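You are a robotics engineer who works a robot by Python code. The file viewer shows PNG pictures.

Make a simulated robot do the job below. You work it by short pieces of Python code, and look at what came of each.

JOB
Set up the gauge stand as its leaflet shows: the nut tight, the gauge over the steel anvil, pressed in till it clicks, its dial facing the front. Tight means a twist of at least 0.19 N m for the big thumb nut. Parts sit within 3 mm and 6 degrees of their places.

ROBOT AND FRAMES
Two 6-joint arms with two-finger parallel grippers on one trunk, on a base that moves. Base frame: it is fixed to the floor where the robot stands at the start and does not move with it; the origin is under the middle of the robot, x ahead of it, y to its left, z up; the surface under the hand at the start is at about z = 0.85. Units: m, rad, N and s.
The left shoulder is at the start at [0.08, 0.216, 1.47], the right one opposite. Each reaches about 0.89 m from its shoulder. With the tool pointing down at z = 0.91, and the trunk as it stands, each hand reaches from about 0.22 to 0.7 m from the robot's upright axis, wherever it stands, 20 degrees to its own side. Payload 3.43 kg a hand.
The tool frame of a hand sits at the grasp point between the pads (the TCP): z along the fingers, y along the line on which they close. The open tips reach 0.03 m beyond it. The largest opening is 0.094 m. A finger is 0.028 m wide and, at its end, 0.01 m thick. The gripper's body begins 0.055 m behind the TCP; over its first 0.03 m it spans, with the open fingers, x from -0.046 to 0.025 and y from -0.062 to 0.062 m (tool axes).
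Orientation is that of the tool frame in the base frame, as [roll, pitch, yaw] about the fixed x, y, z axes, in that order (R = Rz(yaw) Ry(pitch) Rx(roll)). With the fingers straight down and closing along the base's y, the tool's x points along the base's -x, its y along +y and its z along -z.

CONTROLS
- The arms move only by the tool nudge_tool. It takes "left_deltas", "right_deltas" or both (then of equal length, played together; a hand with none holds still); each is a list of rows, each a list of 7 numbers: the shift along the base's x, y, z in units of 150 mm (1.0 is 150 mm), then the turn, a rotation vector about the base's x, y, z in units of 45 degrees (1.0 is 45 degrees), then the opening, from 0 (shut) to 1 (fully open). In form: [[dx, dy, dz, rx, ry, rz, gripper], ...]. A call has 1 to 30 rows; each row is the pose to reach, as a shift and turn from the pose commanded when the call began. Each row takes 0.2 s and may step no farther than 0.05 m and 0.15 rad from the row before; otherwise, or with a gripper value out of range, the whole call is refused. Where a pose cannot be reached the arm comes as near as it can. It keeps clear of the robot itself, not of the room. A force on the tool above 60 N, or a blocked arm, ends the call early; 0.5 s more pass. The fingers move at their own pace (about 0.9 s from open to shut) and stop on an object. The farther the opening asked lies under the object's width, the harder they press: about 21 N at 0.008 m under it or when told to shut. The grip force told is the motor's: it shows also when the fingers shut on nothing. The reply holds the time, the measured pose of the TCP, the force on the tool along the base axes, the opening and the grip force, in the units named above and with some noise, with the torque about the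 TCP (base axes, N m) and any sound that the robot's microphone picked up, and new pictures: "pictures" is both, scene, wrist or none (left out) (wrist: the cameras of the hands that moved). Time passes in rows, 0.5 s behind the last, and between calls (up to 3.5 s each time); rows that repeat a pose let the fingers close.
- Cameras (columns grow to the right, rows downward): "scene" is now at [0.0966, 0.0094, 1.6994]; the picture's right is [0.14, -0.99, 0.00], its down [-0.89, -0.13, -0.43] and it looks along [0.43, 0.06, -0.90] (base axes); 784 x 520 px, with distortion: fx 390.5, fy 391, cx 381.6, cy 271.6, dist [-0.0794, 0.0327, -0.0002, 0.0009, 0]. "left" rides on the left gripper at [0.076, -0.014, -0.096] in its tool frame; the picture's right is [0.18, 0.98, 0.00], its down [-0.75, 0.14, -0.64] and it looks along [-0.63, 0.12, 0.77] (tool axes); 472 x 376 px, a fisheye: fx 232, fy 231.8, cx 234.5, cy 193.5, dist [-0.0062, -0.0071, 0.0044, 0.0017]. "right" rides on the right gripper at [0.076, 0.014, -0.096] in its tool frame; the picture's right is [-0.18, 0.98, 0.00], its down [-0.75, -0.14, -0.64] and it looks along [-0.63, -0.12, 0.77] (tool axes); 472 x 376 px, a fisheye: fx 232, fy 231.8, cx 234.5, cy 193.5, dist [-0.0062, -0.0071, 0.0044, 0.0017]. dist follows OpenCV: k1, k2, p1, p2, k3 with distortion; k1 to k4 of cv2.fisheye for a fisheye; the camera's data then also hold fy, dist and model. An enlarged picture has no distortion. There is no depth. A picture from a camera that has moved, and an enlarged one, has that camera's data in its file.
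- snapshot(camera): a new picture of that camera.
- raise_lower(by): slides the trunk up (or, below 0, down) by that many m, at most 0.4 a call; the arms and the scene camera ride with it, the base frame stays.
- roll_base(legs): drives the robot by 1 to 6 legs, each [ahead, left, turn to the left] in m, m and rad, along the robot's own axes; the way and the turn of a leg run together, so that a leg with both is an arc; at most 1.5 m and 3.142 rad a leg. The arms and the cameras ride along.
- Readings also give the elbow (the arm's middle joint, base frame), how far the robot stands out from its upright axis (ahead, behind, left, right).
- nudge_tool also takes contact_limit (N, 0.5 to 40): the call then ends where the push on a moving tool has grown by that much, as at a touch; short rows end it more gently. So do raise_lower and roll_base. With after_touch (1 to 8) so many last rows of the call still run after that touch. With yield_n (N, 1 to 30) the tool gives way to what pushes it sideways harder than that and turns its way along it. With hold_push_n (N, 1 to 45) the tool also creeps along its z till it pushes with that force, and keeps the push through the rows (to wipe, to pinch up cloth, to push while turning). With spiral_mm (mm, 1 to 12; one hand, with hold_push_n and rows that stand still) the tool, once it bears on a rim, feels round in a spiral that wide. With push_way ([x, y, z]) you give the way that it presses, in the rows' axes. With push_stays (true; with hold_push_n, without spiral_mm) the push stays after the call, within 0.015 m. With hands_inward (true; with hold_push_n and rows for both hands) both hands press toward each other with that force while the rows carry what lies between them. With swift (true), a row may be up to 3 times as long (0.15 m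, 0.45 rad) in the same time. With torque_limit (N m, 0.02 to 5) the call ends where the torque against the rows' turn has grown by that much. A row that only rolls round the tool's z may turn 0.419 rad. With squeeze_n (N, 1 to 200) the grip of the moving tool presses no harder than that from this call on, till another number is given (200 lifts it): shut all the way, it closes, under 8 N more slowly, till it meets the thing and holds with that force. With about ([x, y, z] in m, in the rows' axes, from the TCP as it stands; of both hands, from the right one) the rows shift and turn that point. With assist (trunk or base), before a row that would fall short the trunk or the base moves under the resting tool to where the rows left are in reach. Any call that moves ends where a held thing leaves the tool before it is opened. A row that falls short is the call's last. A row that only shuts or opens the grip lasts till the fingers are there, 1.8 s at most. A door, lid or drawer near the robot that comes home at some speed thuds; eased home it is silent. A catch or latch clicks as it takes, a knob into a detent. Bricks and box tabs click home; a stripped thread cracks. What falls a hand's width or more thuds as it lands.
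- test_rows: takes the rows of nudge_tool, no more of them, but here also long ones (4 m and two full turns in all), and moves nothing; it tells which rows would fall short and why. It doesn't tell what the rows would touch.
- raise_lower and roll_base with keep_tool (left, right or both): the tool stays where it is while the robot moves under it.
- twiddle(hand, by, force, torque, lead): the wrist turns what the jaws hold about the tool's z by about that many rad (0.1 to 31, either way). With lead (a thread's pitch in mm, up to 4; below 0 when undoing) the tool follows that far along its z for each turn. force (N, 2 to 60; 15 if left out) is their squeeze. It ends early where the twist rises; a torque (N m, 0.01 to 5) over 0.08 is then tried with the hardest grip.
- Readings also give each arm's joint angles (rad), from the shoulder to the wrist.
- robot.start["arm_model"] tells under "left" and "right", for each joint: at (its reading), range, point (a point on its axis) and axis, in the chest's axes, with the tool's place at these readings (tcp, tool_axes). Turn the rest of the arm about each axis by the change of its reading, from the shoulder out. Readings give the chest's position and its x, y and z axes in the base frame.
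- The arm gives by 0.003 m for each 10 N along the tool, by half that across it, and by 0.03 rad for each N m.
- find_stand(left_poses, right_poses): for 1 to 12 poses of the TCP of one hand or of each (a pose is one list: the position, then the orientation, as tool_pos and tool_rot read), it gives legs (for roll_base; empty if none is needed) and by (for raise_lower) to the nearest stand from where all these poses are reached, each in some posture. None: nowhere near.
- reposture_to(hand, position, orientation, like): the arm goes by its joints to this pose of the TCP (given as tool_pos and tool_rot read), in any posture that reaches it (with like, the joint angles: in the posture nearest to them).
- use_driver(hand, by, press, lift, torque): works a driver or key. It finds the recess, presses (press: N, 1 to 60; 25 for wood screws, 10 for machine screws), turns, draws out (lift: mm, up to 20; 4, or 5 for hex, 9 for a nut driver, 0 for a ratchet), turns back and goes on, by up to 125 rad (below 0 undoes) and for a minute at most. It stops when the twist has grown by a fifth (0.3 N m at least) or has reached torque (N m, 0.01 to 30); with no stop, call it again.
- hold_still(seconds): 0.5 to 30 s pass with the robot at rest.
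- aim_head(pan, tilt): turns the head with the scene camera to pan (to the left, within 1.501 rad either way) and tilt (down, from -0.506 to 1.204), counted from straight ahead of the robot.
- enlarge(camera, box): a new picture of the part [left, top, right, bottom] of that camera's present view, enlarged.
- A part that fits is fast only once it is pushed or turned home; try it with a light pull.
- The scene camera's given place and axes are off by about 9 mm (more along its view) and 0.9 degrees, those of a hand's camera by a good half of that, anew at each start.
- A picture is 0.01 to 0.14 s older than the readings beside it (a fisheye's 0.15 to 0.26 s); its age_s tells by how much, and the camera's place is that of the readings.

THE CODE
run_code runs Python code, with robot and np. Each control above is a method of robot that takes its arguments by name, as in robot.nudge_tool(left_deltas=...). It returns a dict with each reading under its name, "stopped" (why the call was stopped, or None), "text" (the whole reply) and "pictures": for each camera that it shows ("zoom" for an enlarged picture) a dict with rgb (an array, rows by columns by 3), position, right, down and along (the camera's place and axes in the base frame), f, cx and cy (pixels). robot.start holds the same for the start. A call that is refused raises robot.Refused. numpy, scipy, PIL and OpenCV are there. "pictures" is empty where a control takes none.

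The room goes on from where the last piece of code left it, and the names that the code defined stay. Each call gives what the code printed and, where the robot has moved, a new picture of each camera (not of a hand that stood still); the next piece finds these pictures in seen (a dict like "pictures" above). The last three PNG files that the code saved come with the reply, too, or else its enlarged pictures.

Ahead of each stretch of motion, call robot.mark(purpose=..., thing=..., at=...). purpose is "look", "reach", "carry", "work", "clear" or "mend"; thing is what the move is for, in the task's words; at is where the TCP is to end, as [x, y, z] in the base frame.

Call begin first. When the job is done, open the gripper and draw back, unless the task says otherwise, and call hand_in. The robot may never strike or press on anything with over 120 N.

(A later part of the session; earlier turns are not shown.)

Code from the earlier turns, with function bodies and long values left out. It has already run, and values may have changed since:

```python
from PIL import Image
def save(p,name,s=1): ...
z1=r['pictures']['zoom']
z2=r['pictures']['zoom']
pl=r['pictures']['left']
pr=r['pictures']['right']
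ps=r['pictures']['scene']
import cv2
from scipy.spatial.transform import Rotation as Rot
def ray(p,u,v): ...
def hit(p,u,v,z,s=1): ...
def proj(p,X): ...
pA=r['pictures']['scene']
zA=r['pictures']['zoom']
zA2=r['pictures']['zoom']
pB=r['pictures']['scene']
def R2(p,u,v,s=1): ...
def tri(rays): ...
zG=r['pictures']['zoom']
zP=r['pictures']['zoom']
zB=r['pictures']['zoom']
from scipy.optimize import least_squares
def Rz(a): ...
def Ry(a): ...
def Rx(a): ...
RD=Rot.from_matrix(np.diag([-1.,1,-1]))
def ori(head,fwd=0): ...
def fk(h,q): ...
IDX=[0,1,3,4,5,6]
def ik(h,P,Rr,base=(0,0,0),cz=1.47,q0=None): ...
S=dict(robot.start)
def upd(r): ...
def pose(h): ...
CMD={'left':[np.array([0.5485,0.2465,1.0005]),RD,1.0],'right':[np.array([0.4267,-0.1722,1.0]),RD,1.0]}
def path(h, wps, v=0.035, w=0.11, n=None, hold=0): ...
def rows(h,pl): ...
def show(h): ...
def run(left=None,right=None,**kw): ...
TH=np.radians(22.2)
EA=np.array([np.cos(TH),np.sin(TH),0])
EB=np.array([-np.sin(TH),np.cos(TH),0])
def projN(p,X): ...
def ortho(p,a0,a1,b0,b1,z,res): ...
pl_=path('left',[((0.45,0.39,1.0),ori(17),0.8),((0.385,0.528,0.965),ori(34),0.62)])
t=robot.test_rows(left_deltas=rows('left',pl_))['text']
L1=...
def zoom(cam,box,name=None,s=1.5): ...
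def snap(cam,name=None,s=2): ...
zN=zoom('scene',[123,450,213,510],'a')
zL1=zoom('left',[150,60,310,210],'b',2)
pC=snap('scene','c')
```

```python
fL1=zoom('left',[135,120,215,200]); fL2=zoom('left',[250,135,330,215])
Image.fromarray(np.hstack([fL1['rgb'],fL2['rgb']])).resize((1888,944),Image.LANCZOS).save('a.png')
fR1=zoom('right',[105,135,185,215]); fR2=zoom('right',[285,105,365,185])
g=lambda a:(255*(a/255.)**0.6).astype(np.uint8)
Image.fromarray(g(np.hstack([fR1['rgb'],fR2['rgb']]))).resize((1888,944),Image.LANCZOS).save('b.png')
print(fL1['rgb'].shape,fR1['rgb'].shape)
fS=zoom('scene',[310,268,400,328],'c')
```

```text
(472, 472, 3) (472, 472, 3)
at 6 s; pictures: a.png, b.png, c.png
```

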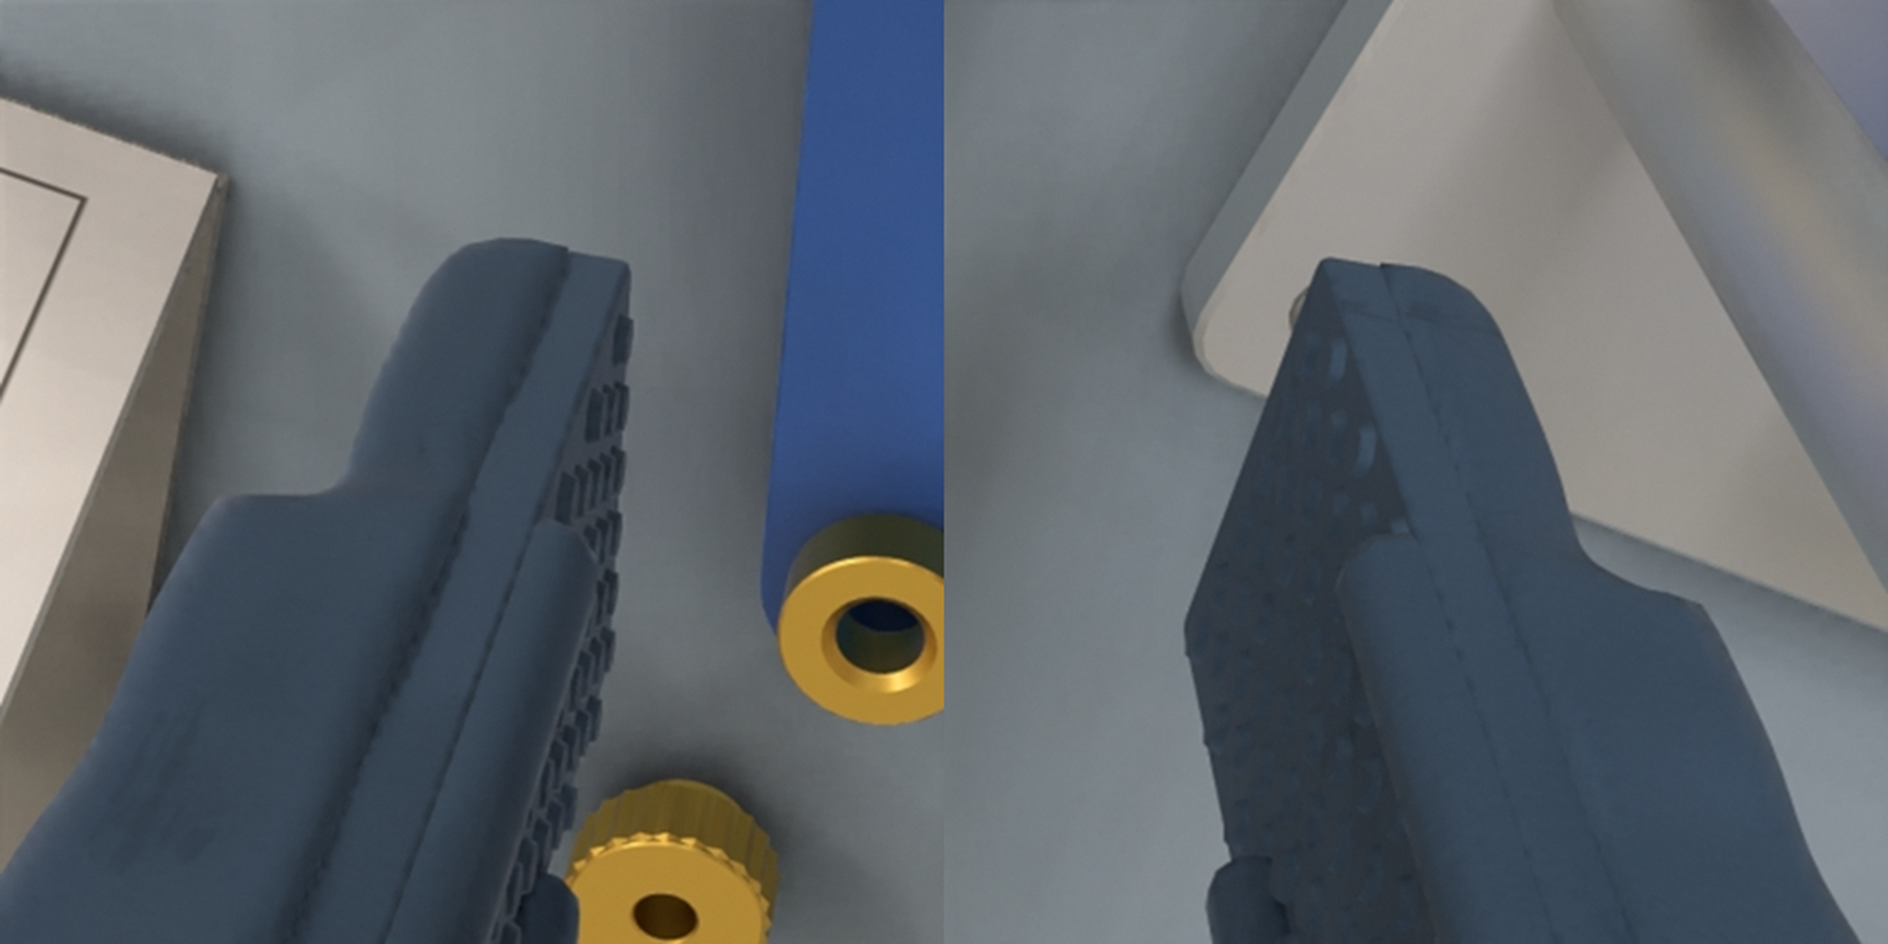

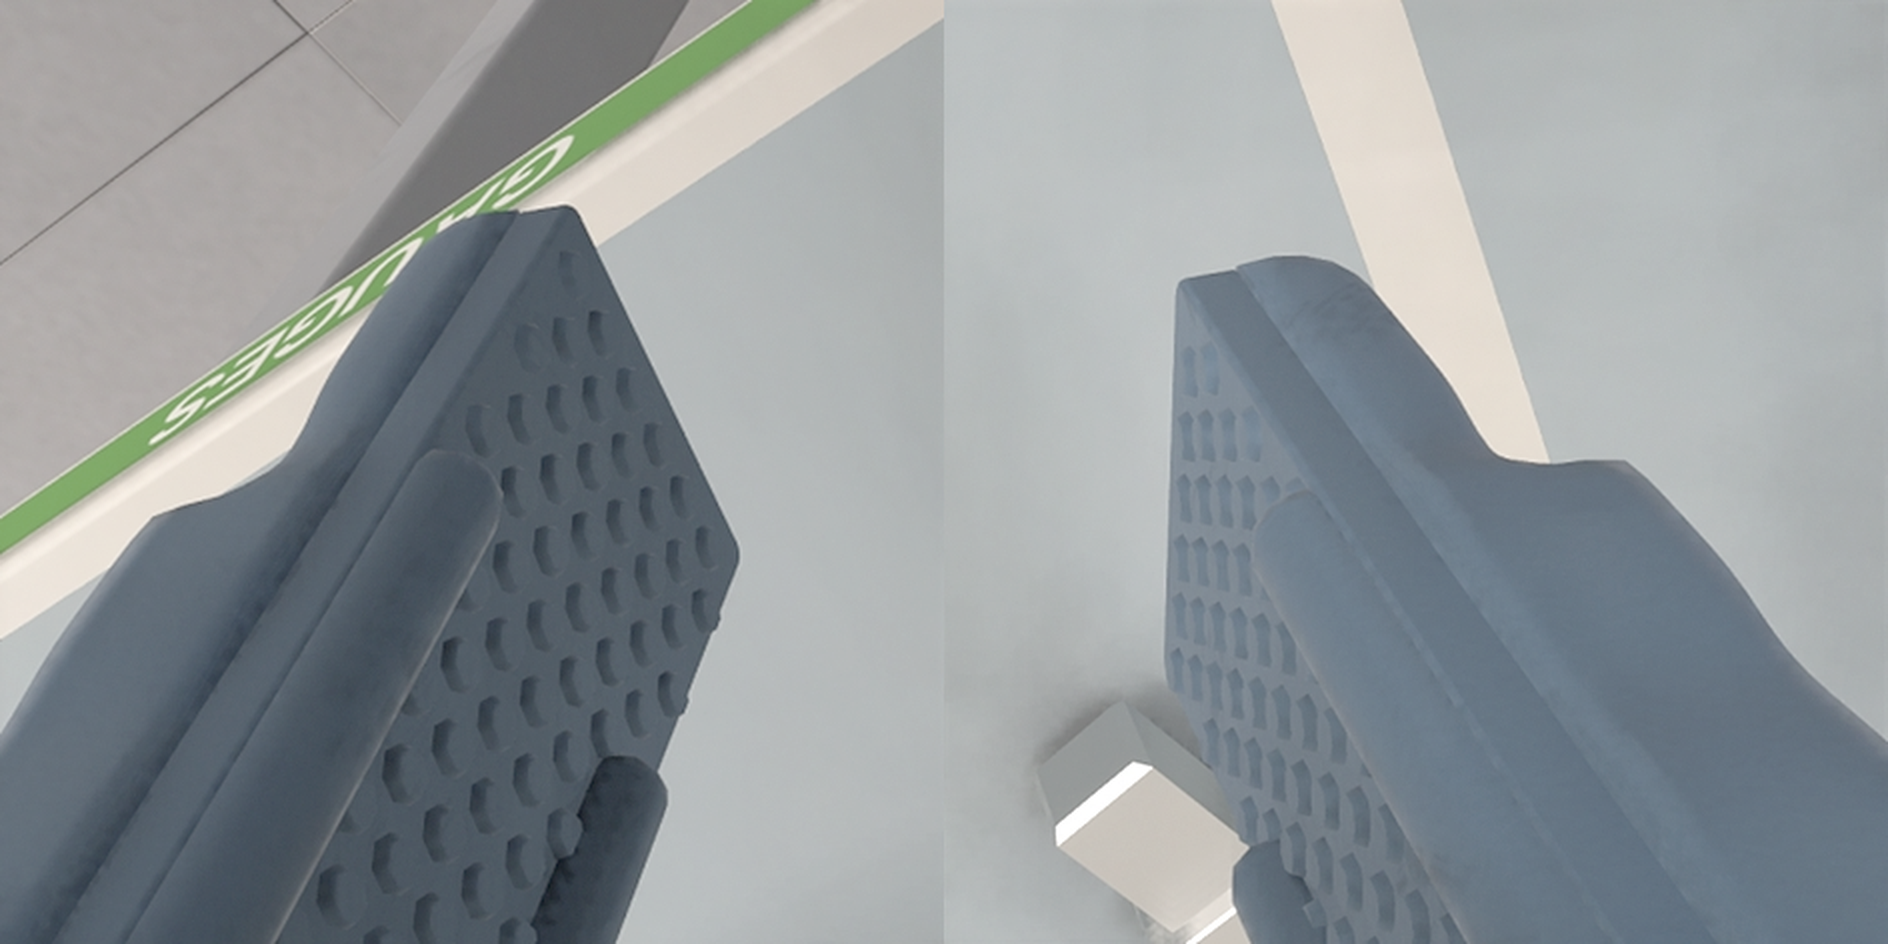

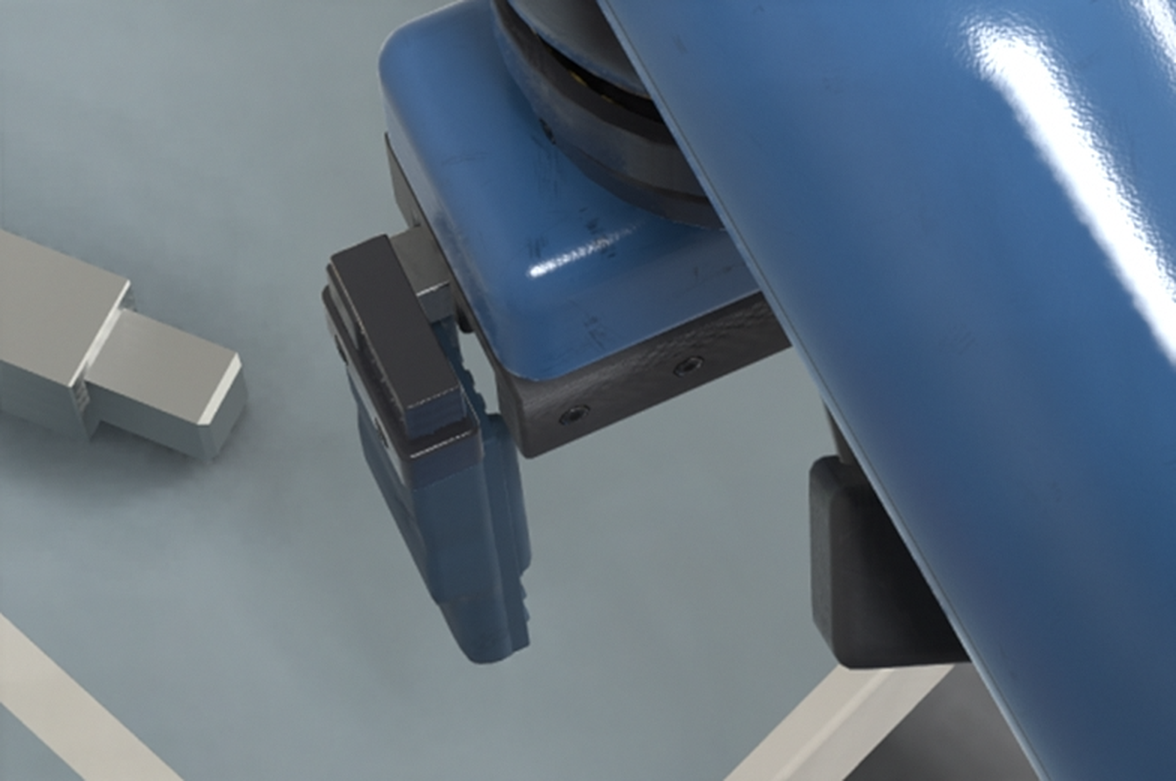

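```python
def camR(p): return Rot.from_matrix(np.array([p['right'],p['down'],p['along']]).T)
def cdir(p,u,v,s=1): return camR(p).inv().apply(R2(p,u,v,s)[1])
print((RD.inv()*camR(pl)).as_matrix().T,(L1['cmd'][1].inv()*camR(L1)).as_matrix().T,(RD.inv()*camR(pr)).as_matrix().T,(RD.inv()*camR(fR1)).as_matrix().T,sep='\n')
print(fR1['position'],fR1['tool'][0],pC['position'],pB['position'],pC['along'],pB['along'],S['chest position'],S['chest axes'],S['robot x, y, heading'])
NOM={'left':(np.array([.0757,-.014,-.0962]),Rot.from_matrix(np.array([[.1828,.9831,0],[-.754,.1402,-.6417],[-.6309,.1173,.767]]).T)),
     'right':(np.array([.0757,.014,-.0962]),Rot.from_matrix(np.array([[-.1828,.9831,0],[-.754,-.1402,-.6417],[-.6309,-.1173,.767]]).T))}
FC=[('left',fL1,628,262,1,-1,.0589),('left',fL2,1322-944,259,1,1,.0589),('left',fL2,1182-944,628,-1,1,.0589),('right',fR1,573,205,1,-1,.094),('right',fR1,742,553,-1,-1,.094),('right',fR2,1180-944,280,1,1,.094),('right',fR2,1164-944,680,-1,1,.094)]
for h,p,u,v,sx,sy,w in FC:
    d=NOM[h][1].apply(cdir(p,u,v,2));o=NOM[h][0]; print(h,sx,sy,(o+d*(0.03-o[2])/d[2])*1000)
```

```text
Traceback (most recent call last):
  File "code14", line 3, in <module>
    print((RD.inv()*camR(pl)).as_matrix().T,(L1['cmd'][1].inv()*camR(L1)).as_matrix().T,(RD.inv()*camR(pr)).as_matrix().T,(RD.inv()*camR(fR1)).as_matrix().T,sep='\n')
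                                             ~~^^^^^^^
KeyError: 'cmd'
at 6 s; pictures: none, as the robot has not moved
```

```python
L1['cmd']=zL1['cmd'];L1['cam']='left'
print((RD.inv()*camR(pl)).as_matrix().T,(L1['cmd'][1].inv()*camR(L1)).as_matrix().T,(RD.inv()*camR(pr)).as_matrix().T,(RD.inv()*camR(fR1)).as_matrix().T,sep='\n')
print(fR1['position'],fR1['tool'][0],pC['position'],pB['position'],pC['along'],pB['along'],S['chest position'],S['chest axes'],S['robot x, y, heading'])
NOM={'left':(np.array([.0757,-.014,-.0962]),Rot.from_matrix(np.array([[.1828,.9831,0],[-.754,.1402,-.6417],[-.6309,.1173,.767]]).T)),
     'right':(np.array([.0757,.014,-.0962]),Rot.from_matrix(np.array([[-.1828,.9831,0],[-.754,-.1402,-.6417],[-.6309,-.1173,.767]]).T))}
FC=[('left',fL1,628,262,1,-1,.0589),('left',fL2,1322-944,259,1,1,.0589),('left',fL2,1182-944,628,-1,1,.0589),('right',fR1,573,205,1,-1,.094),('right',fR1,742,553,-1,-1,.094),('right',fR2,1180-944,280,1,1,.094),('right',fR2,1164-944,680,-1,1,.094)]
for h,p,u,v,sx,sy,w in FC:
    d=NOM[h][1].apply(cdir(p,u,v,2));o=NOM[h][0]; print(h,sx,sy,(o+d*(0.03-o[2])/d[2])*1000)
```

```text
[[ 0.1826  0.9832  0.0005]
 [-0.7541  0.1404 -0.6416]
 [-0.6308  0.1168  0.7671]]
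[[ 0.183   0.9831 -0.0007]
 [-0.7538  0.1398 -0.6421]
 [-0.6312  0.118   0.7666]]
[[-0.1836  0.983   0.0012]
 [-0.7541 -0.1401 -0.6416]
 [-0.6305 -0.1188  0.767 ]]
[[-0.1837  0.983   0.0012]
 [-0.7543 -0.1402 -0.6414]
 [-0.6303 -0.1188  0.7672]]
[ 0.3506 -0.1582  1.0948] [ 0.4269 -0.1722  0.9994] [ 0.096  -0.0317  1.7045] [ 0.0959 -0.0315  1.7046] [ 0.4477 -0.2153 -0.8679] [ 0.4478 -0.2154 -0.8678] [0.0011, 0.0002, 1.4702] [[1.0, 0.0, -0.0002], [0.0, 1.0, 0.0001], [0.0002, -0.0001, 1.0]] [-0.0027, -0.0014, 0.001]
left 1 -1 [  9.9096 -31.6179  30.    ]
left 1 1 [ 9.7039 30.3665 30.    ]
left -1 1 [-18.1069  30.1926  30.    ]
right 1 -1 [ 19.9144 -50.9788  30.    ]
right -1 -1 [ -7.841 -50.81   30.   ]
right 1 1 [19.7342 47.1539 30.    ]
right -1 1 [-9.1608 46.8466 30.    ]
at 6 s; pictures: none, as the robot has not moved
```

```python
r1=zoom('right',[345,35,435,125]); r2=zoom('right',[365,120,465,220])
Image.fromarray(np.hstack([r1['rgb'],r2['rgb']])).resize((1888,944),Image.LANCZOS).save('a.png')
s1=zoom('scene',[225,310,330,385],'b'); s2=zoom('scene',[160,270,270,345],'c')
```

```text
at 6 s; pictures: a.png, b.png, c.png
```

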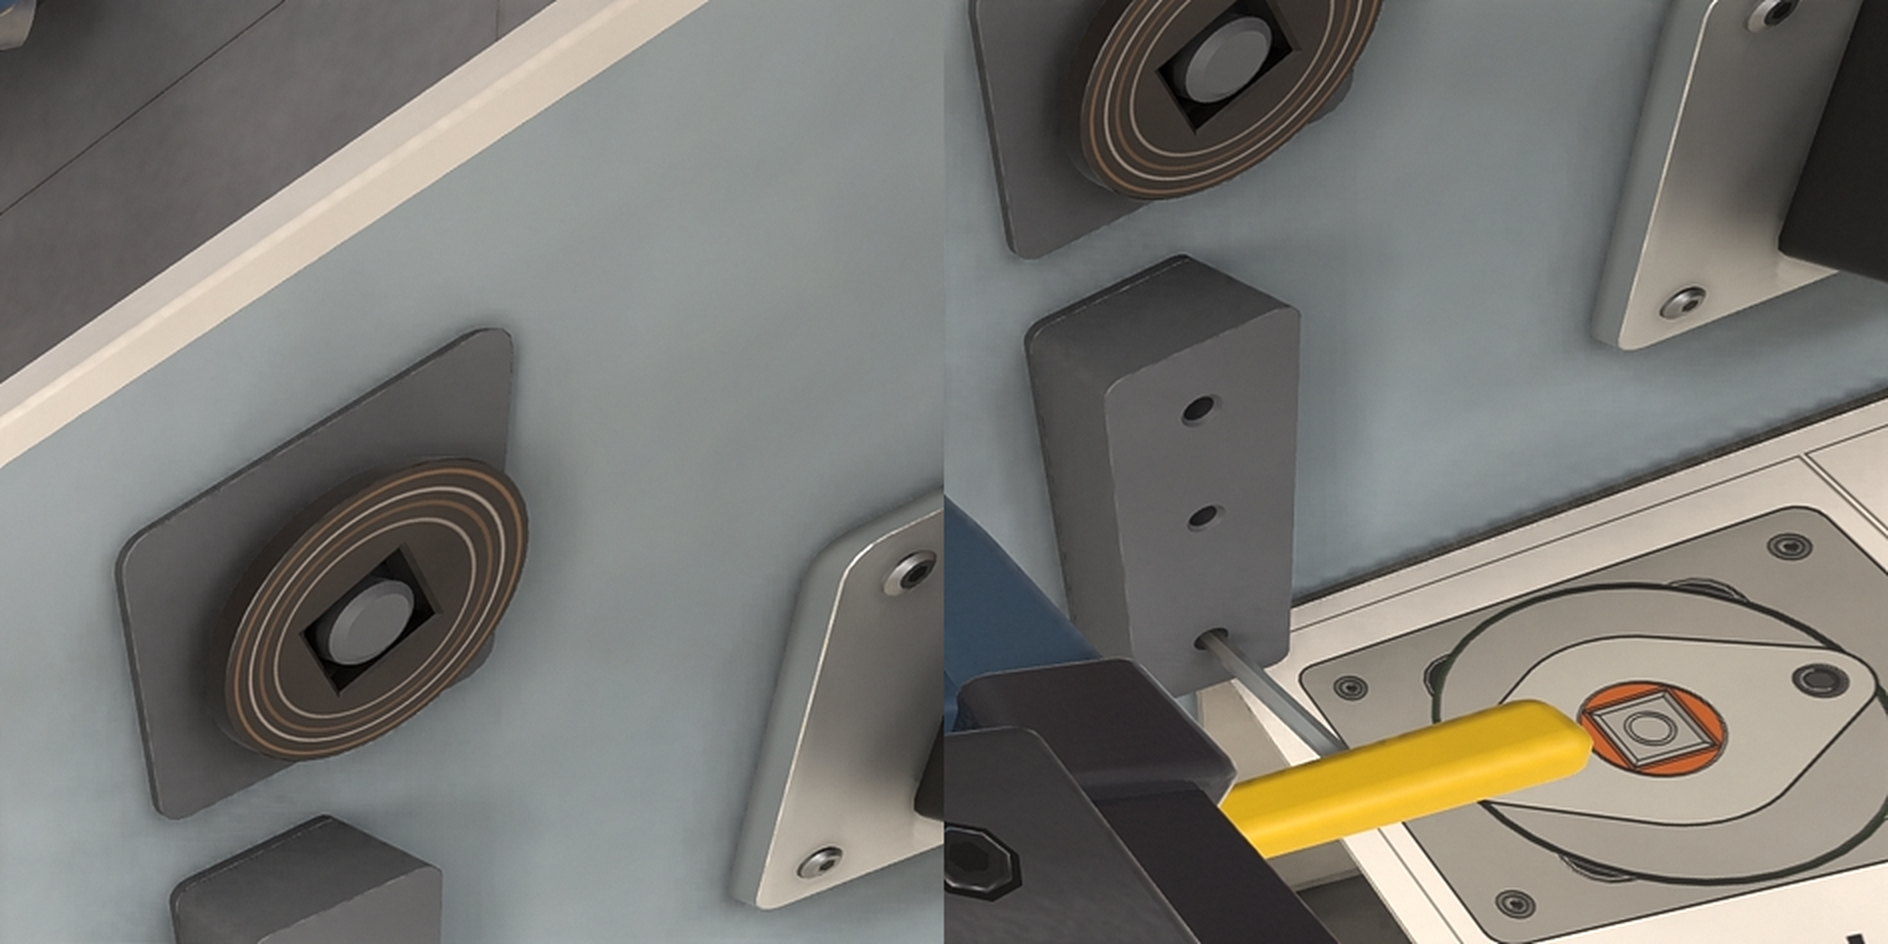

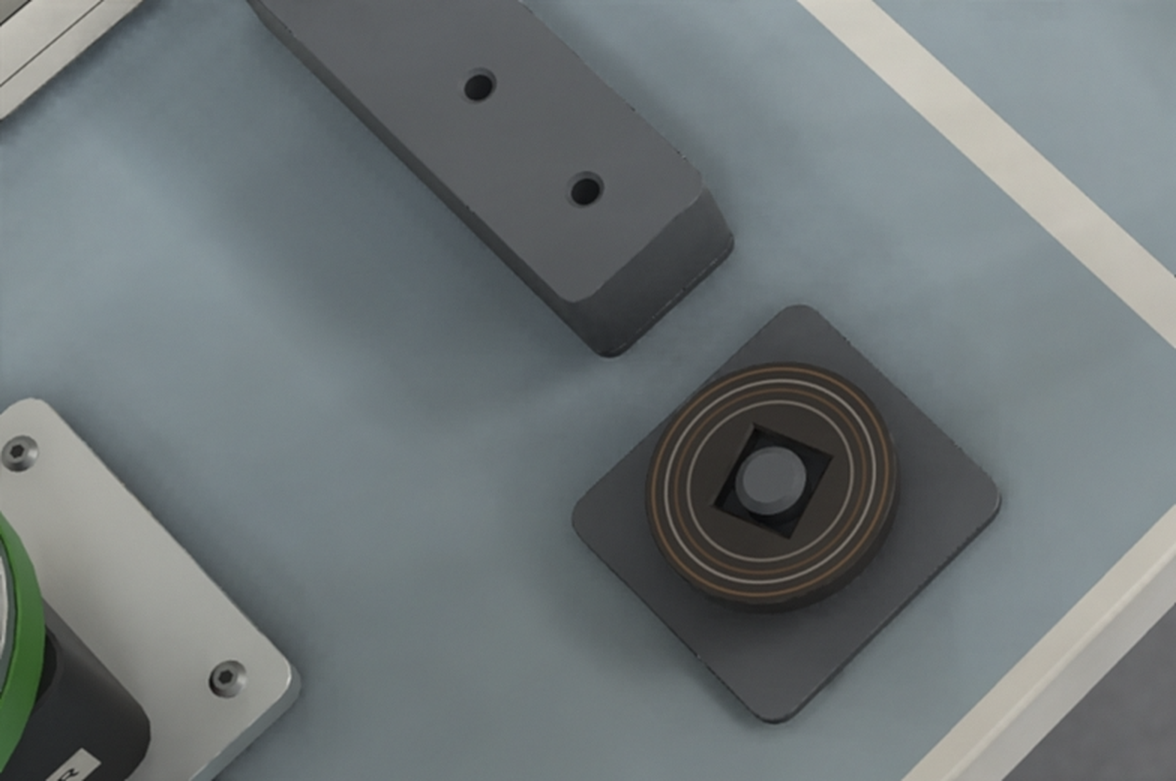

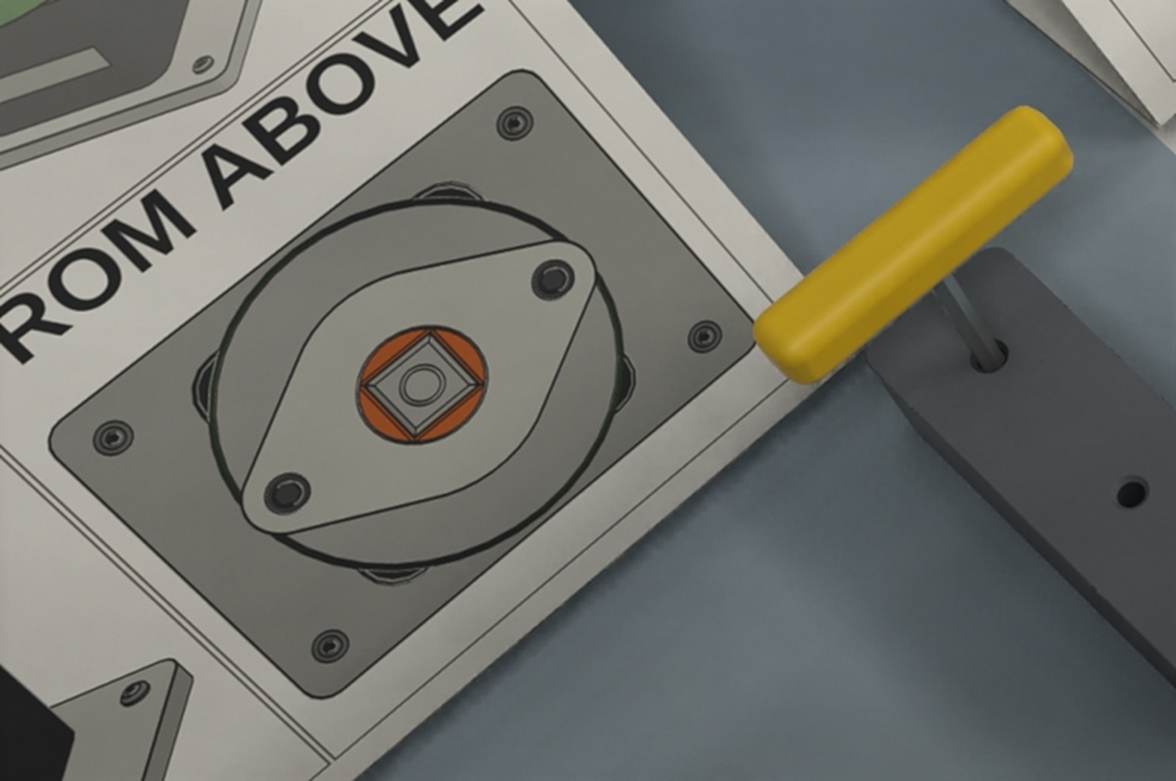

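```python
def tag(vid,cam,*ps_):
    for p in ps_: p['vid']=vid; p['cam']=cam
tag('s0','scene',ps,z1,z2);tag('s1','scene',pA,zA,zA2);tag('s2','scene',pB,pC,zG,zP,zB,zN,fS,s1,s2)
tag('l0','left',pl);tag('l1','left',L1,zL1,fL1,fL2);tag('r0','right',pr,fR1,fR2,r1,r2)
OBS=[]
def ob(name,*a):
    for p,u,v,s in a: OBS.append((name,p,cdir(p,u,v,s),1.5/s/p['f']))
ob('lfr',(fL1,84,198,2),(zB,836,91,1.5),(zA2,643,366,1.5))
ob('lco',(fL1,219,174,2),(zB,822,139,1.5),(zA2,612,368,1.5),(pl,849,179,2),(ps,415,545,2))
ob('bush',(zL1,374,720,2),(zB,416,349,1.5),(zA2,465,215,1.5),(pl,923,207,2),(ps,354,542,2))
ob('brass',(fL1,665,917,2),(zB,390,149,1.5),(zA2,562,148,1.5))
ob('sq_nr',(zL1,421,225,2),(zB,739,570,1.5),(zA2,379,434,1.5))
ob('sq_nl',(zL1,511,246,2),(zB,676,638,1.5),(zA2,337,421,1.5))
ob('sq_fl',(zL1,492,340,2),(zB,632,596,1.5),(zA2,355,387,1.5))
ob('sq_fr',(zL1,403,322,2),(zB,694,527,1.5),(zA2,396,401,1.5))
ob('ten1',(fR2,1153-944,765,2),(zP,823,526,1.5),(zA,141,484,1.5))
ob('ten2',(fR2,1058-944,846,2),(zP,863,456,1.5),(zA,193,498,1.5))
ob('h1',(r2,1201-944,410,2),(s1,584,188,1.5),(pl,79,121,2))
ob('h2',(r2,1205-944,517,2),(s1,478,85,1.5),(pl,99,177,2))
ob('m1',(r1,915,571,2),(s1,226,678,1.5))
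ob('m2',(r1,826,864,2),(s1,17,451,1.5),(pl,311,120,2))
ob('disc',(r1,371,619,2),(s1,769,478,1.5))
ob('pc',(r2,1651-944,728,2),(s2,423,384,1.5))
ob('p1',(r2,1351-944,688,2),(s2,705,336,1.5),(pl,222,305,2))
ob('p2',(r2,1790-944,546,2),(s2,330,646,1.5),(pl,386,269,2))
ob('p3',(r2,1516-944,903,2),(s2,514,123,1.5))
ob('p4',(r2,1820-944,680,2),(s2,287,494,1.5),(pl,356,335,2))
ob('p5',(s2,113,437,1.5),(pl,390,398,2))
ob('gco',(zP,92,292,1.5),(zA,80,38,1.5),(z2,23,150,1),(pl,120,308,2))
ob('gTL',(ps,786,216,2),(pA,1372,594,2),(pB,384,362,2))
ob('mTR',(ps,711,226,2),(pA,1289,549,2),(pB,313,405,2))
FO=[(h,cdir(p,u,v,2),sx,sy,w,1.5/p['f']) for h,p,u,v,sx,sy,w in FC]
CAMS=['scene','left','right']; CAL={c:np.zeros(6) for c in CAMS}; VO={}; PT={}; GRP={}; GO={}
def cpose(p,cal=None,vo=None,go=None):
    cal=CAL[p['cam']] if cal is None else cal
    if vo is None: vo=VO.get(p.get('vid'),np.zeros(6))
    R=camR(p); o=np.array(p['position'])+R.apply(cal[:3])+vo[:3]; R=Rot.from_rotvec(vo[3:])*R*Rot.from_rotvec(cal[3:])
    return o,R
def cal(p):
    o,R=cpose(p); M=R.as_matrix(); q=dict(p); q.update(position=o,right=M[:,0],down=M[:,1],along=M[:,2]); return q
def BA(verbose=True):
    names=sorted({o[0] for o in OBS}); vids=sorted({o[1]['vid'] for o in OBS}); rep={o[1]['vid']:o[1] for o in OBS}
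    X0=[]
    for n in names:
        X0.append(PT[n] if n in PT else tri([(cpose(p)[0],cpose(p)[1].apply(d)) for nn,p,d,s in OBS if nn==n])[0])
    nv=len(vids); ni=np.array([names.index(o[0]) for o in OBS]); vi=np.array([vids.index(o[1]['vid']) for o in OBS]); D=np.array([o[2] for o in OBS]); SG=np.array([o[3] for o in OBS])
    x0=np.r_[np.concatenate([CAL[c] for c in CAMS]),[.014,.0012,.030],np.zeros(6*nv),np.ravel(X0)]
    def f(x,det=False):
        C={c:x[6*i:6*i+6] for i,c in enumerate(CAMS)}; fp=x[18:21]; V=x[21:21+6*nv].reshape(-1,6); X=x[21+6*nv:].reshape(-1,3)
        PS=[cpose(rep[v],C[rep[v]['cam']],V[i]) for i,v in enumerate(vids)]
        O=np.array([a[0] for a in PS])[vi]; M=np.array([a[1].as_matrix() for a in PS])[vi]
        c=np.einsum('nij,ni->nj',M,X[ni]-O); c/=np.linalg.norm(c,axis=1)[:,None]; e=(c-D)/SG[:,None]
        ef=[]
        for h,d,sx,sy,w,sg in FO:
            o=NOM[h][0]+NOM[h][1].apply(C[h][:3]); R=NOM[h][1]*Rot.from_rotvec(C[h][3:])
            cc=R.inv().apply(np.array([sx*fp[0],sy*(w/2+fp[1]),fp[2]])-o); ef.append((cc/np.linalg.norm(cc)-d)/sg)
        if det: return e,np.array(ef)
        pri=[C['scene']/np.r_[.006,.006,.01,[.009]*3],C['left']/np.r_[.003,.003,.005,[.005]*3],C['right']/np.r_[.003,.003,.005,[.005]*3],(fp-[.014,.0012,.03])/[.0004,.001,.0005],(V/np.r_[[.0007]*3,[.0012]*3]).ravel()]
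        return np.concatenate([e.ravel(),np.ravel(ef)]+pri)
    s=least_squares(f,x0,x_scale=0.001,loss='soft_l1',f_scale=2.5); x=s.x
    sd=np.sqrt(np.diag(np.linalg.pinv(s.jac.T@s.jac)))
    for i,c in enumerate(CAMS): CAL[c]=x[6*i:6*i+6]; print(c,np.round(CAL[c][:3]*1000,1),np.round(np.degrees(CAL[c][3:]),2),'sd',np.round(sd[6*i:6*i+3]*1000,1),np.round(np.degrees(sd[6*i+3:6*i+6]),2))
    print('finger',x[18:21])
    for i,v in enumerate(vids): VO[v]=x[21+6*i:27+6*i]; print(v,np.round(VO[v]*1000,1))
    e,ef=f(x,True)
    for i,n in enumerate(names):
        PT[n]=x[21+6*nv+3*i:24+6*nv+3*i]
        if verbose is True or (verbose and n.startswith(verbose)): print(n,PT[n],np.round(sd[21+6*nv+3*i:24+6*nv+3*i]*1000,1),np.round(np.linalg.norm(e[ni==i],axis=1),1))
    print('fing res',np.round(np.linalg.norm(ef,axis=1),1))
BA()
```

```text
scene [ 2.6 -4.1 -5.4] [0.56 0.63 0.24] sd [1.6 2.4 1.9] [0.14 0.11 0.09]
left [ 0.7 -2.5 -1.6] [0.27 0.28 0.08] sd [0.5 0.8 2.3] [0.24 0.19 0.12]
right [2.4 2.5 5. ] [-0.5   0.22 -0.05] sd [0.6 0.8 1.5] [0.29 0.21 0.1 ]
finger [0.014  0.0014 0.03  ]
l0 [-0.7  0.3 -0.4  0.3  0.6  0. ]
l1 [ 0.2 -0.4 -0.2 -0.2  0.  -0.1]
r0 [ 0.9  0.   0.5  0.5 -0.8 -0.5]
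s0 [-0.2 -0.  -0.1  0.   0.6 -0. ]
s1 [-0.1  0.3  0.3  0.7 -0.1  0.3]
s2 [-0.1 -0.2 -0.1 -0.6  0.1 -0.4]
brass [0.486  0.5552 0.8662] [1.6 1.5 2.7] [0.1 0.6 0.6]
bush [0.4372 0.5448 0.8751] [1.5 1.4 2.8] [0.3 0.2 0.8 0.9 0.4]
disc [0.4214 0.0128 0.8734] [1.2 0.7 2.3] [0.9 0.6]
gTL [0.7824 0.0681 1.1104] [18.2  2.1 15.9] [0.6 0.6 0.3]
gco [0.6391 0.0063 0.8536] [2.  0.9 3. ] [0.6 0.8 0.6 0.8]
h1 [0.4966 0.0264 0.8875] [1.3 0.7 2.3] [0.2 0.1 0.2]
h2 [0.5304 0.0398 0.8879] [1.4 0.8 2.4] [0.2 0.2 0.2]
lco [0.451  0.4768 0.8567] [1.4 1.2 2.6] [0.  0.1 0.2 0.5 0.6]
lfr [0.4576 0.4694 0.8626] [1.4 1.1 2.6] [0.2 0.6 1. ]
m1 [0.4359 0.1328 0.8608] [1.3 0.7 2.6] [0.3 0.1]
m2 [0.505  0.1601 0.8612] [1.4 0.7 2.6] [0.3 0.4 0.9]
mTR [0.7514 0.1455 1.1158] [16.9  3.7 15.4] [0.3 0.3 0.2]
p1 [0.6124 0.1158 0.8839] [1.8 0.8 2.6] [0.8 1.2 3.5]
p2 [0.5753 0.2101 0.8822] [1.7 0.8 2.8] [0.1 0.2 0.3]
p3 [0.6457 0.1298 0.9423] [1.9 0.9 2.6] [0.6 0.3]
p4 [0.5973 0.202  0.9124] [1.8 0.8 2.7] [0.1 0.4 0.7]
p5 [0.6075 0.2232 0.9425] [2.2 0.9 3.1] [0.4 0.9]
pc [0.6103 0.1696 0.9127] [1.9 0.9 2.7] [0.2 0.1]
sq_fl [0.3714 0.5129 0.866 ] [1.2 1.3 2.9] [0.  0.4 0.5]
sq_fr [0.3794 0.5006 0.8665] [1.2 1.3 2.8] [0.2 0.3 0.1]
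sq_nl [0.3592 0.5051 0.8663] [1.2 1.3 2.8] [0.1 0.6 0.7]
sq_nr [0.367  0.493  0.8664] [1.2 1.2 2.8] [0.6 0.4 1.4]
ten1 [ 0.5203 -0.1     0.8732] [1.6 0.8 2.7] [0.1 0.5 0.8]
ten2 [ 0.5302 -0.112   0.8742] [1.7 0.8 2.8] [0.2 0.5 0.7]
fing res [0.3 0.8 0.8 0.1 1.3 0.6 2.7]
at 6 s; pictures: none, as the robot has not moved
```

```python
def H(p,u,v,z,s=1.5): return hit(cal(p),u,v,z,s)
def ab(X): return np.round([np.dot(X,EA),np.dot(X,EB),X[2]],4)
def W(a,b,z): return a*EA+b*EB+np.array([0,0,z])
def hd(d): return np.degrees(np.arctan2(d[1],d[0]))
ZT=0.851
c=[H(zP,u,v,ZT+.025) for u,v in((432,256),(757,383),(697,487),(367,358))]
print('post top face',np.array(c),[np.linalg.norm(c[i]-c[i-1]) for i in range(4)],hd(c[0]-c[1]),hd(c[3]-c[2]),np.mean(c,0),ab(np.mean(c,0)))
# vertical edges -> heights
def vh(p,top,bot,s=1.5,zb=ZT):
    B=H(p,*bot,zb,s); o,d=R2(cal(p),*top,s); X,e=tri([(o,d),(B,np.array([0,0,1.]))]); return X,e
print('post h',vh(zP,(697,487),(713,543)),vh(zA,(131,405),(100,413)))
print('base h',vh(zA,(689,438),(609,456)),vh(zG,(146,316),(139,445)))
for z in (.89,.895,.9): 
    c=[H(zA,u,v,z) for u,v in((720,535),(835,603),(824,704),(705,634))]; print('socket',np.mean(c,0),ab(np.mean(c,0)),[np.linalg.norm(c[i]-c[i-1]) for i in range(4)],hd(c[0]-c[3]),hd(c[0]-c[1]))
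print('anvil',tri([R2(cal(z2),449,100),R2(cal(pB),750,419,2)]),[ab(H(z2,449,100,z,1)) for z in (.92,.93,.94,.95)])
print('dial',H(zG,577,327,.875),ab(H(zG,577,327,.875)),'tip',H(zG,428,645,.863),'cap',H(zG,633,236,.863),hd(H(zG,633,236,.863)-H(zG,428,645,.863)))
print('nut',H(zN,573,414,.864),ab(H(zN,573,414,.864)),'tray',ab(H(zN,440,305,.851)),ab(H(zN,350,305,.875)))
T1=tri([R2(cal(s2),785,352,1.5),R2(cal(r2),1570-944,735,2)]);print('T',T1,ab(T1[0]),ab(H(s2,1052,132,T1[0][2])))
print('leaf',ab(PT['gco']),ab(PT['gTL']),ab(PT['lco']),ab(H(ps,1105,388,.856,2)),'edge',ab(H(ps,880,651,ZT,2)),ab(H(ps,1250,563,ZT,2)),ab(H(ps,500,750,ZT,2)))
print('motor top',tri([R2(cal(ps),663,530,2),R2(cal(pl),236,36,2)]))
print('cam post',tri([R2(cal(ps),241,579,2),R2(cal(L1),721,432,2)]))
```

```text
post top face [[ 0.6041 -0.0547  0.876 ]
 [ 0.5519 -0.0999  0.876 ]
 [ 0.5366 -0.082   0.876 ]
 [ 0.5888 -0.0364  0.876 ]] [np.float64(0.023930710559367345), np.float64(0.06903662981649822), np.float64(0.023605990999056962), np.float64(0.06928840278826738)] 40.88638068613058 41.15257522020518 [ 0.5703 -0.0682  0.876 ] [ 0.5023 -0.2787  0.876 ]
post h (array([ 0.5374, -0.0819,  0.8744]), [0.13, 0.13]) (array([ 0.538 , -0.0823,  0.8721]), [0.36, 0.36])
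base h (array([ 0.6757, -0.1884,  0.8909]), [0.01, 0.01]) (array([ 0.6485, -0.3568,  0.8948]), [0.14, 0.14])
socket [ 0.6482 -0.2317  0.89  ] [ 0.5126 -0.4594  0.89  ] [np.float64(0.03350245771994554), np.float64(0.03330625941621923), np.float64(0.032876690772705636), np.float64(0.03367350157898111)] 21.944523154009122 111.82027762473292
socket [ 0.6447 -0.2299  0.895 ] [ 0.5101 -0.4564  0.895 ] [np.float64(0.03330048880339232), np.float64(0.033105473277334437), np.float64(0.03267849428005624), np.float64(0.03347050152784114)] 21.94452315400912 111.82027762473263
socket [ 0.6413 -0.2281  0.9   ] [ 0.5075 -0.4535  0.9   ] [np.float64(0.03309851988683886), np.float64(0.03290468713844962), np.float64(0.03248029778740709), np.float64(0.03326750147670119)] 21.94452315400908 111.82027762473274
anvil (array([ 0.6662, -0.3028,  0.9459]), [1.01, 1.01]) [array([ 0.5175, -0.5498,  0.92  ]), array([ 0.5121, -0.5432,  0.93  ]), array([ 0.5067, -0.5366,  0.94  ]), array([ 0.5013, -0.53  ,  0.95  ])]
dial [ 0.6202 -0.4441  0.875 ] [ 0.4064 -0.6455  0.875 ] tip [ 0.5703 -0.3823  0.863 ] cap [ 0.6438 -0.473   0.863 ] -50.97931587560652
nut [0.2938 0.3307 0.864 ] [0.397  0.1952 0.864 ] tray [0.4319 0.205  0.851 ] [0.4327 0.2069 0.875 ]
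T (array([0.5615, 0.0904, 0.9472]), [0.47, 0.47]) [ 0.5541 -0.1285  0.9472] [ 0.554  -0.2005  0.9472]
leaf [ 0.5941 -0.2356  0.8536] [ 0.7501 -0.2325  1.1104] [0.5977 0.271  0.8567] [ 0.6079 -0.6558  0.856 ] edge [ 0.3312 -0.2374  0.851 ] [ 0.3207 -0.7211  0.851 ] [0.3262 0.199  0.851 ]
motor top (array([0.4648, 0.1602, 0.9538]), [0.72, 0.72])
cam post (array([0.338 , 0.582 , 0.9798]), [1.05, 1.05])
at 6 s; pictures: none, as the robot has not moved
```

```python
def dirv(h): return np.array([np.cos(np.radians(h)),np.sin(np.radians(h)),0])
UZ=np.array([0,0,1.])
SOC=np.array([0.647,-0.231,0.892]); YB=21.9
KP={'postpick':('right',np.array([.571,-.0685,.885])+.012*dirv(41),ori(41,-30)),
'postlift':('right',np.array([.571,-.0685,.93])-.02*dirv(41),ori(41,-25)),
'postins':('right',SOC+[0,0,.047]-.022*dirv(YB),ori(YB,60)),
'gpick':('right',np.array([.62,-.444,.885])+.012*dirv(-51),ori(-51,-30)),
'gpre':('right',np.array([.62,-.444,.945])+.04*dirv(-51),ori(-51,-30)),
'gins':('right',SOC+.08*dirv(YB-90)+[0,0,.14]-.022*dirv(YB),ori(YB,60)),
'ginsup':('right',SOC+.08*dirv(YB-90)+[0,0,.21]-.022*dirv(YB),ori(YB,60)),
'armup':('left',SOC+.04*dirv(YB-90)+[0,0,.145],ori(YB-90)),
'armdn':('left',SOC+.04*dirv(YB-90)+[0,0,.10],ori(YB-90)),
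'nutpick':('left',np.array([.294,.331,.885]),ori(YB+20)),
'nutup':('left',SOC+[0,0,.145],ori(YB-30))}
for (a,b,hh) in ((0,-0.3,22),(0,-0.35,22),(0.0,-0.33,30)):
  print('stand',a,b,hh)
  for k,(h,P,Rr) in KP.items():
    o=[]
    for cz in (1.47,1.40):
        q,e,pts=ik(h,P,Rr,(*W(a,b,0)[:2],hh),cz); o.append(str(np.round(q[IDX],2))+' e%.3f'%e)
    print('  ',k,*o)
```

```text
stand 0 -0.3 22
   postpick [-0.48  0.87  0.22  0.07 -1.54  0.13] e0.033 [-0.48  0.96  0.22  0.07 -1.69  0.14] e0.003
   postlift [-0.49  0.63  0.8   0.07 -1.86  0.16] e0.000 [-0.49  0.65  0.94  0.08 -2.01  0.18] e0.023
   postins [-0.25 -0.3   1.76 -0.49 -0.48  0.57] e0.000 [-0.25 -0.32  2.   -0.35 -0.67  0.41] e0.000
   gpick [ 0.58  0.23  1.26  0.34 -1.89  0.73] e0.000 [ 0.58  0.21  1.46  0.38 -2.01  0.81] e0.025
   gpre [ 0.62  0.28  1.35  0.35 -2.01  0.75] e0.014 [ 0.6   0.27  1.47  0.39 -2.01  0.82] e0.069
   gins [ 0.09 -0.34  2.08  0.12 -0.7  -0.13] e0.000 [ 0.09 -0.3   2.28  0.09 -0.93 -0.1 ] e0.000
   ginsup [ 0.09 -0.3   2.28  0.09 -0.93 -0.1 ] e0.000 [ 0.09 -0.21  2.44  0.08 -1.19 -0.07] e0.000
   armup [-0.76  0.77  0.94  0.   -1.71 -0.81] e0.000 [-0.76  0.8   1.1   0.   -1.9  -0.81] e0.000
   armdn [-0.76  0.78  0.78  0.   -1.56 -0.81] e0.000 [-0.76  0.77  1.01  0.   -1.78 -0.81] e0.000
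   nutpick [ 0.73  0.19  1.4  -0.   -1.59 -0.38] e0.000 [ 0.73  0.19  1.62 -0.   -1.81 -0.38] e0.000
   nutup [-0.71  0.66  1.13  0.   -1.79  0.19] e0.000 [-0.71  0.71  1.27  0.   -1.98  0.19] e0.000
stand 0 -0.35 22
   postpick [-0.55  0.89  0.22  0.11 -1.52  0.2 ] e0.050 [-0.55  0.97  0.22  0.11 -1.66  0.2 ] e0.020
   postlift [-0.57  0.78  0.51  0.1  -1.72  0.23] e0.000 [-0.57  0.7   0.89  0.11 -2.01  0.26] e0.004
   postins [-0.44 -0.25  1.72 -0.72 -0.59  0.86] e0.000 [-0.44 -0.27  1.96 -0.56 -0.77  0.66] e0.000
   gpick [ 0.48  0.15  1.36  0.38 -1.88  0.84] e0.000 [ 0.47  0.13  1.57  0.42 -2.01  0.93] e0.019
   gpre [ 0.52  0.19  1.47  0.39 -2.01  0.86] e0.013 [ 0.51  0.16  1.62  0.44 -2.01  0.94] e0.065
   gins [-0.13 -0.34  2.08 -0.17 -0.71  0.19] e0.000 [-0.13 -0.3   2.28 -0.14 -0.94  0.15] e0.000
   ginsup [-0.13 -0.3   2.28 -0.14 -0.94  0.15] e0.000 [-0.13 -0.21  2.44 -0.12 -1.19  0.11] e0.000
   armup [-0.7   0.64  1.17  0.   -1.81 -0.88] e0.000 [-0.7   0.69  1.31  0.   -2.   -0.88] e0.000
   armdn [-0.7   0.63  1.04  0.   -1.68 -0.88] e0.000 [-0.7   0.66  1.22  0.   -1.88 -0.88] e0.000
   nutpick [ 0.81  0.3   1.25 -0.   -1.55 -0.46] e0.000 [ 0.81  0.29  1.48 -0.   -1.77 -0.46] e0.000
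   nutup [-0.64  0.56  1.31  0.   -1.87  0.12] e0.000 [-0.64  0.62  1.41  0.   -2.01  0.12] e0.012
stand 0.0 -0.33 30
   postpick [-0.39  0.86  0.22  0.1  -1.55  0.17] e0.021 [-0.39  0.77  0.6   0.1  -1.88  0.2 ] e0.000
   postlift [-0.41  0.55  0.93  0.1  -1.91  0.23] e0.000 [-0.41  0.59  1.    0.1  -2.01  0.24] e0.033
   postins [-0.22 -0.36  1.8  -0.66 -0.52  0.78] e0.000 [-0.22 -0.39  2.04 -0.49 -0.7   0.57] e0.000
   gpick [ 0.73  0.13  1.39  0.34 -1.92  0.74] e0.000 [ 0.72  0.1   1.59  0.38 -2.01  0.82] e0.032
   gpre [ 0.76  0.17  1.47  0.35 -2.01  0.75] e0.024 [ 0.75  0.13  1.64  0.4  -2.01  0.83] e0.077
   gins [ 0.16 -0.43  2.14  0.02 -0.67 -0.03] e0.000 [ 0.16 -0.39  2.34  0.02 -0.9  -0.02] e0.000
   ginsup [ 0.16 -0.39  2.34  0.02 -0.9  -0.02] e0.000 [ 0.16 -0.3   2.52  0.02 -1.17 -0.01] e0.000
   armup [-0.84  0.8   0.87  0.   -1.68 -0.87] e0.000 [-0.84  0.83  1.04  0.   -1.87 -0.87] e0.000
   armdn [-0.84  0.82  0.69  0.   -1.52 -0.87] e0.000 [-0.84  0.81  0.95  0.   -1.75 -0.87] e0.000
   nutpick [ 0.58  0.3   1.24 -0.   -1.54 -0.37] e0.000 [ 0.58  0.3   1.47 -0.   -1.77 -0.37] e0.000
   nutup [-0.79  0.7   1.06  0.   -1.76  0.12] e0.000 [-0.79  0.74  1.21  0.   -1.95  0.12] e0.000
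at 6 s; pictures: none, as the robot has not moved
```

```python
KP.update({'postpick':('right',np.array([.571,-.0685,.886])+.015*dirv(41),ori(41,-25)),
'postlift':('right',np.array([.571,-.0685,.93])+.015*dirv(41),ori(41,-25)),
'postins':('right',SOC+[0,0,.047]-.022*dirv(YB),ori(YB,65)),
'gpick':('right',np.array([.62,-.444,.886])+.01*dirv(-51),ori(-51,-25)),
'gpre':('right',np.array([.62,-.444,.945])+.03*dirv(-51),ori(-51,-25)),
'gins':('right',SOC+.08*dirv(YB-90)+[0,0,.14]-.022*dirv(YB),ori(YB,65)),
'ginsup':('right',SOC+.08*dirv(YB-90)+[0,0,.21]-.022*dirv(YB),ori(YB,65))})
for (a,b,hh) in ((0.02,-0.30,24),(0.02,-0.31,27),(0.0,-0.31,28)):
  print('stand',a,b,hh)
  for k,(h,P,Rr) in KP.items():
    o=[]
    for cz in (1.47,1.44):
        q,e,pts=ik(h,P,Rr,(*W(a,b,0)[:2],hh),cz); o.append(str(np.round(q[IDX],2))+' e%.3f'%e)
    print('  ',k,*o)
pp=lambda h:[[*map(float,P),*map(float,Rr.as_euler('xyz'))] for hh,P,Rr in KP.values() if hh==h]
print(robot.find_stand(left_poses=pp('left'),right_poses=pp('right'))['text'])
```

```text
stand 0.02 -0.3 24
   postpick [-0.46  0.85  0.22  0.07 -1.49  0.15] e0.003 [-0.46  0.7   0.62  0.07 -1.75  0.17] e0.000
   postlift [-0.46  0.67  0.72  0.07 -1.82  0.17] e0.000 [-0.46  0.64  0.88  0.08 -1.94  0.18] e0.000
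   postins [-0.24 -0.38  1.77 -0.77 -0.37  0.86] e0.000 [-0.24 -0.4   1.88 -0.64 -0.44  0.71] e0.000
   gpick [ 0.63  0.12  1.43  0.28 -1.89  0.72] e0.000 [ 0.63  0.11  1.53  0.29 -1.98  0.75] e0.000
   gpre [ 0.66  0.15  1.55  0.29 -2.01  0.74] e0.015 [ 0.65  0.14  1.61  0.31 -2.01  0.76] e0.038
   gins [ 0.15 -0.44  2.1   0.21 -0.54 -0.23] e0.000 [ 0.15 -0.44  2.19  0.18 -0.63 -0.2 ] e0.000
   ginsup [ 0.15 -0.42  2.31  0.15 -0.76 -0.16] e0.000 [ 0.15 -0.4   2.39  0.14 -0.87 -0.14] e0.000
   armup [-0.81  0.74  1.    0.   -1.73 -0.79] e0.000 [-0.81  0.75  1.07  0.   -1.82 -0.79] e0.000
   armdn [-0.81  0.74  0.85  0.   -1.59 -0.79] e0.000 [-0.81  0.74  0.95  0.   -1.69 -0.79] e0.000
   nutpick [ 0.71  0.16  1.44 -0.   -1.6  -0.4 ] e0.000 [ 0.71  0.15  1.54 -0.   -1.69 -0.4 ] e0.000
   nutup [-0.76  0.64  1.17  0.   -1.81  0.2 ] e0.000 [-0.76  0.66  1.24  0.   -1.9   0.2 ] e0.000
stand 0.02 -0.31 27
   postpick [-0.43  0.77  0.39  0.08 -1.58  0.17] e0.000 [-0.43  0.66  0.7   0.08 -1.78  0.19] e0.000
   postlift [-0.43  0.63  0.78  0.08 -1.85  0.19] e0.000 [-0.43  0.61  0.93  0.08 -1.97  0.2 ] e0.000
   postins [-0.23 -0.4   1.78 -0.85 -0.39  0.95] e0.000 [-0.23 -0.43  1.89 -0.71 -0.45  0.8 ] e0.000
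   gpick [ 0.69  0.09  1.47  0.28 -1.9   0.72] e0.000 [ 0.69  0.08  1.58  0.29 -1.99  0.74] e0.000
   gpre [ 0.72  0.11  1.59  0.29 -2.01  0.73] e0.018 [ 0.71  0.1   1.66  0.3  -2.01  0.76] e0.040
   gins [ 0.19 -0.47  2.12  0.18 -0.52 -0.19] e0.000 [ 0.19 -0.47  2.22  0.15 -0.62 -0.17] e0.000
   ginsup [ 0.19 -0.46  2.33  0.13 -0.75 -0.14] e0.000 [ 0.19 -0.43  2.42  0.12 -0.85 -0.12] e0.000
   armup [-0.85  0.75  0.97  0.   -1.72 -0.81] e0.000 [-0.85  0.76  1.05  0.   -1.81 -0.81] e0.000
   armdn [-0.85  0.76  0.81  0.   -1.57 -0.81] e0.000 [-0.85  0.75  0.92  0.   -1.68 -0.81] e0.000
   nutpick [ 0.65  0.2   1.39 -0.   -1.59 -0.39] e0.000 [ 0.65  0.19  1.49 -0.   -1.68 -0.39] e0.000
   nutup [-0.79  0.65  1.15  0.   -1.8   0.18] e0.000 [-0.79  0.67  1.21  0.   -1.88  0.18] e0.000
stand 0.0 -0.31 28
   postpick [-0.4   0.86  0.22  0.07 -1.49  0.15] e0.007 [-0.4   0.75  0.53  0.07 -1.71  0.16] e0.000
   postlift [-0.4   0.71  0.65  0.07 -1.79  0.17] e0.000 [-0.4   0.67  0.83  0.08 -1.92  0.18] e0.000
   postins [-0.18 -0.36  1.76 -0.78 -0.38  0.87] e0.000 [-0.18 -0.38  1.87 -0.64 -0.45  0.72] e0.000
   gpick [ 0.69  0.13  1.42  0.29 -1.88  0.73] e0.000 [ 0.69  0.12  1.52  0.3  -1.97  0.76] e0.000
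   gpre [ 0.72  0.16  1.54  0.3  -2.01  0.75] e0.013 [ 0.71  0.15  1.6   0.31 -2.01  0.78] e0.036
   gins [ 0.2  -0.43  2.09  0.17 -0.54 -0.19] e0.000 [ 0.2  -0.42  2.19  0.15 -0.63 -0.16] e0.000
   ginsup [ 0.2  -0.41  2.3   0.13 -0.77 -0.13] e0.000 [ 0.2  -0.38  2.38  0.12 -0.87 -0.12] e0.000
   armup [-0.84  0.83  0.82  0.   -1.65 -0.84] e0.000 [-0.84  0.83  0.91  0.   -1.74 -0.84] e0.000
   armdn [-0.84  0.86  0.62  0.   -1.48 -0.84] e0.000 [-0.84  0.84  0.76  0.   -1.6  -0.84] e0.000
   nutpick [ 0.59  0.25  1.32 -0.   -1.57 -0.35] e0.000 [ 0.59  0.24  1.42 -0.   -1.66 -0.35] e0.000
   nutup [-0.79  0.72  1.02  0.   -1.75  0.16] e0.000 [-0.79  0.73  1.1   0.   -1.83  0.16] e0.000
legs: None
by: None
at 6 s; pictures: scene
```

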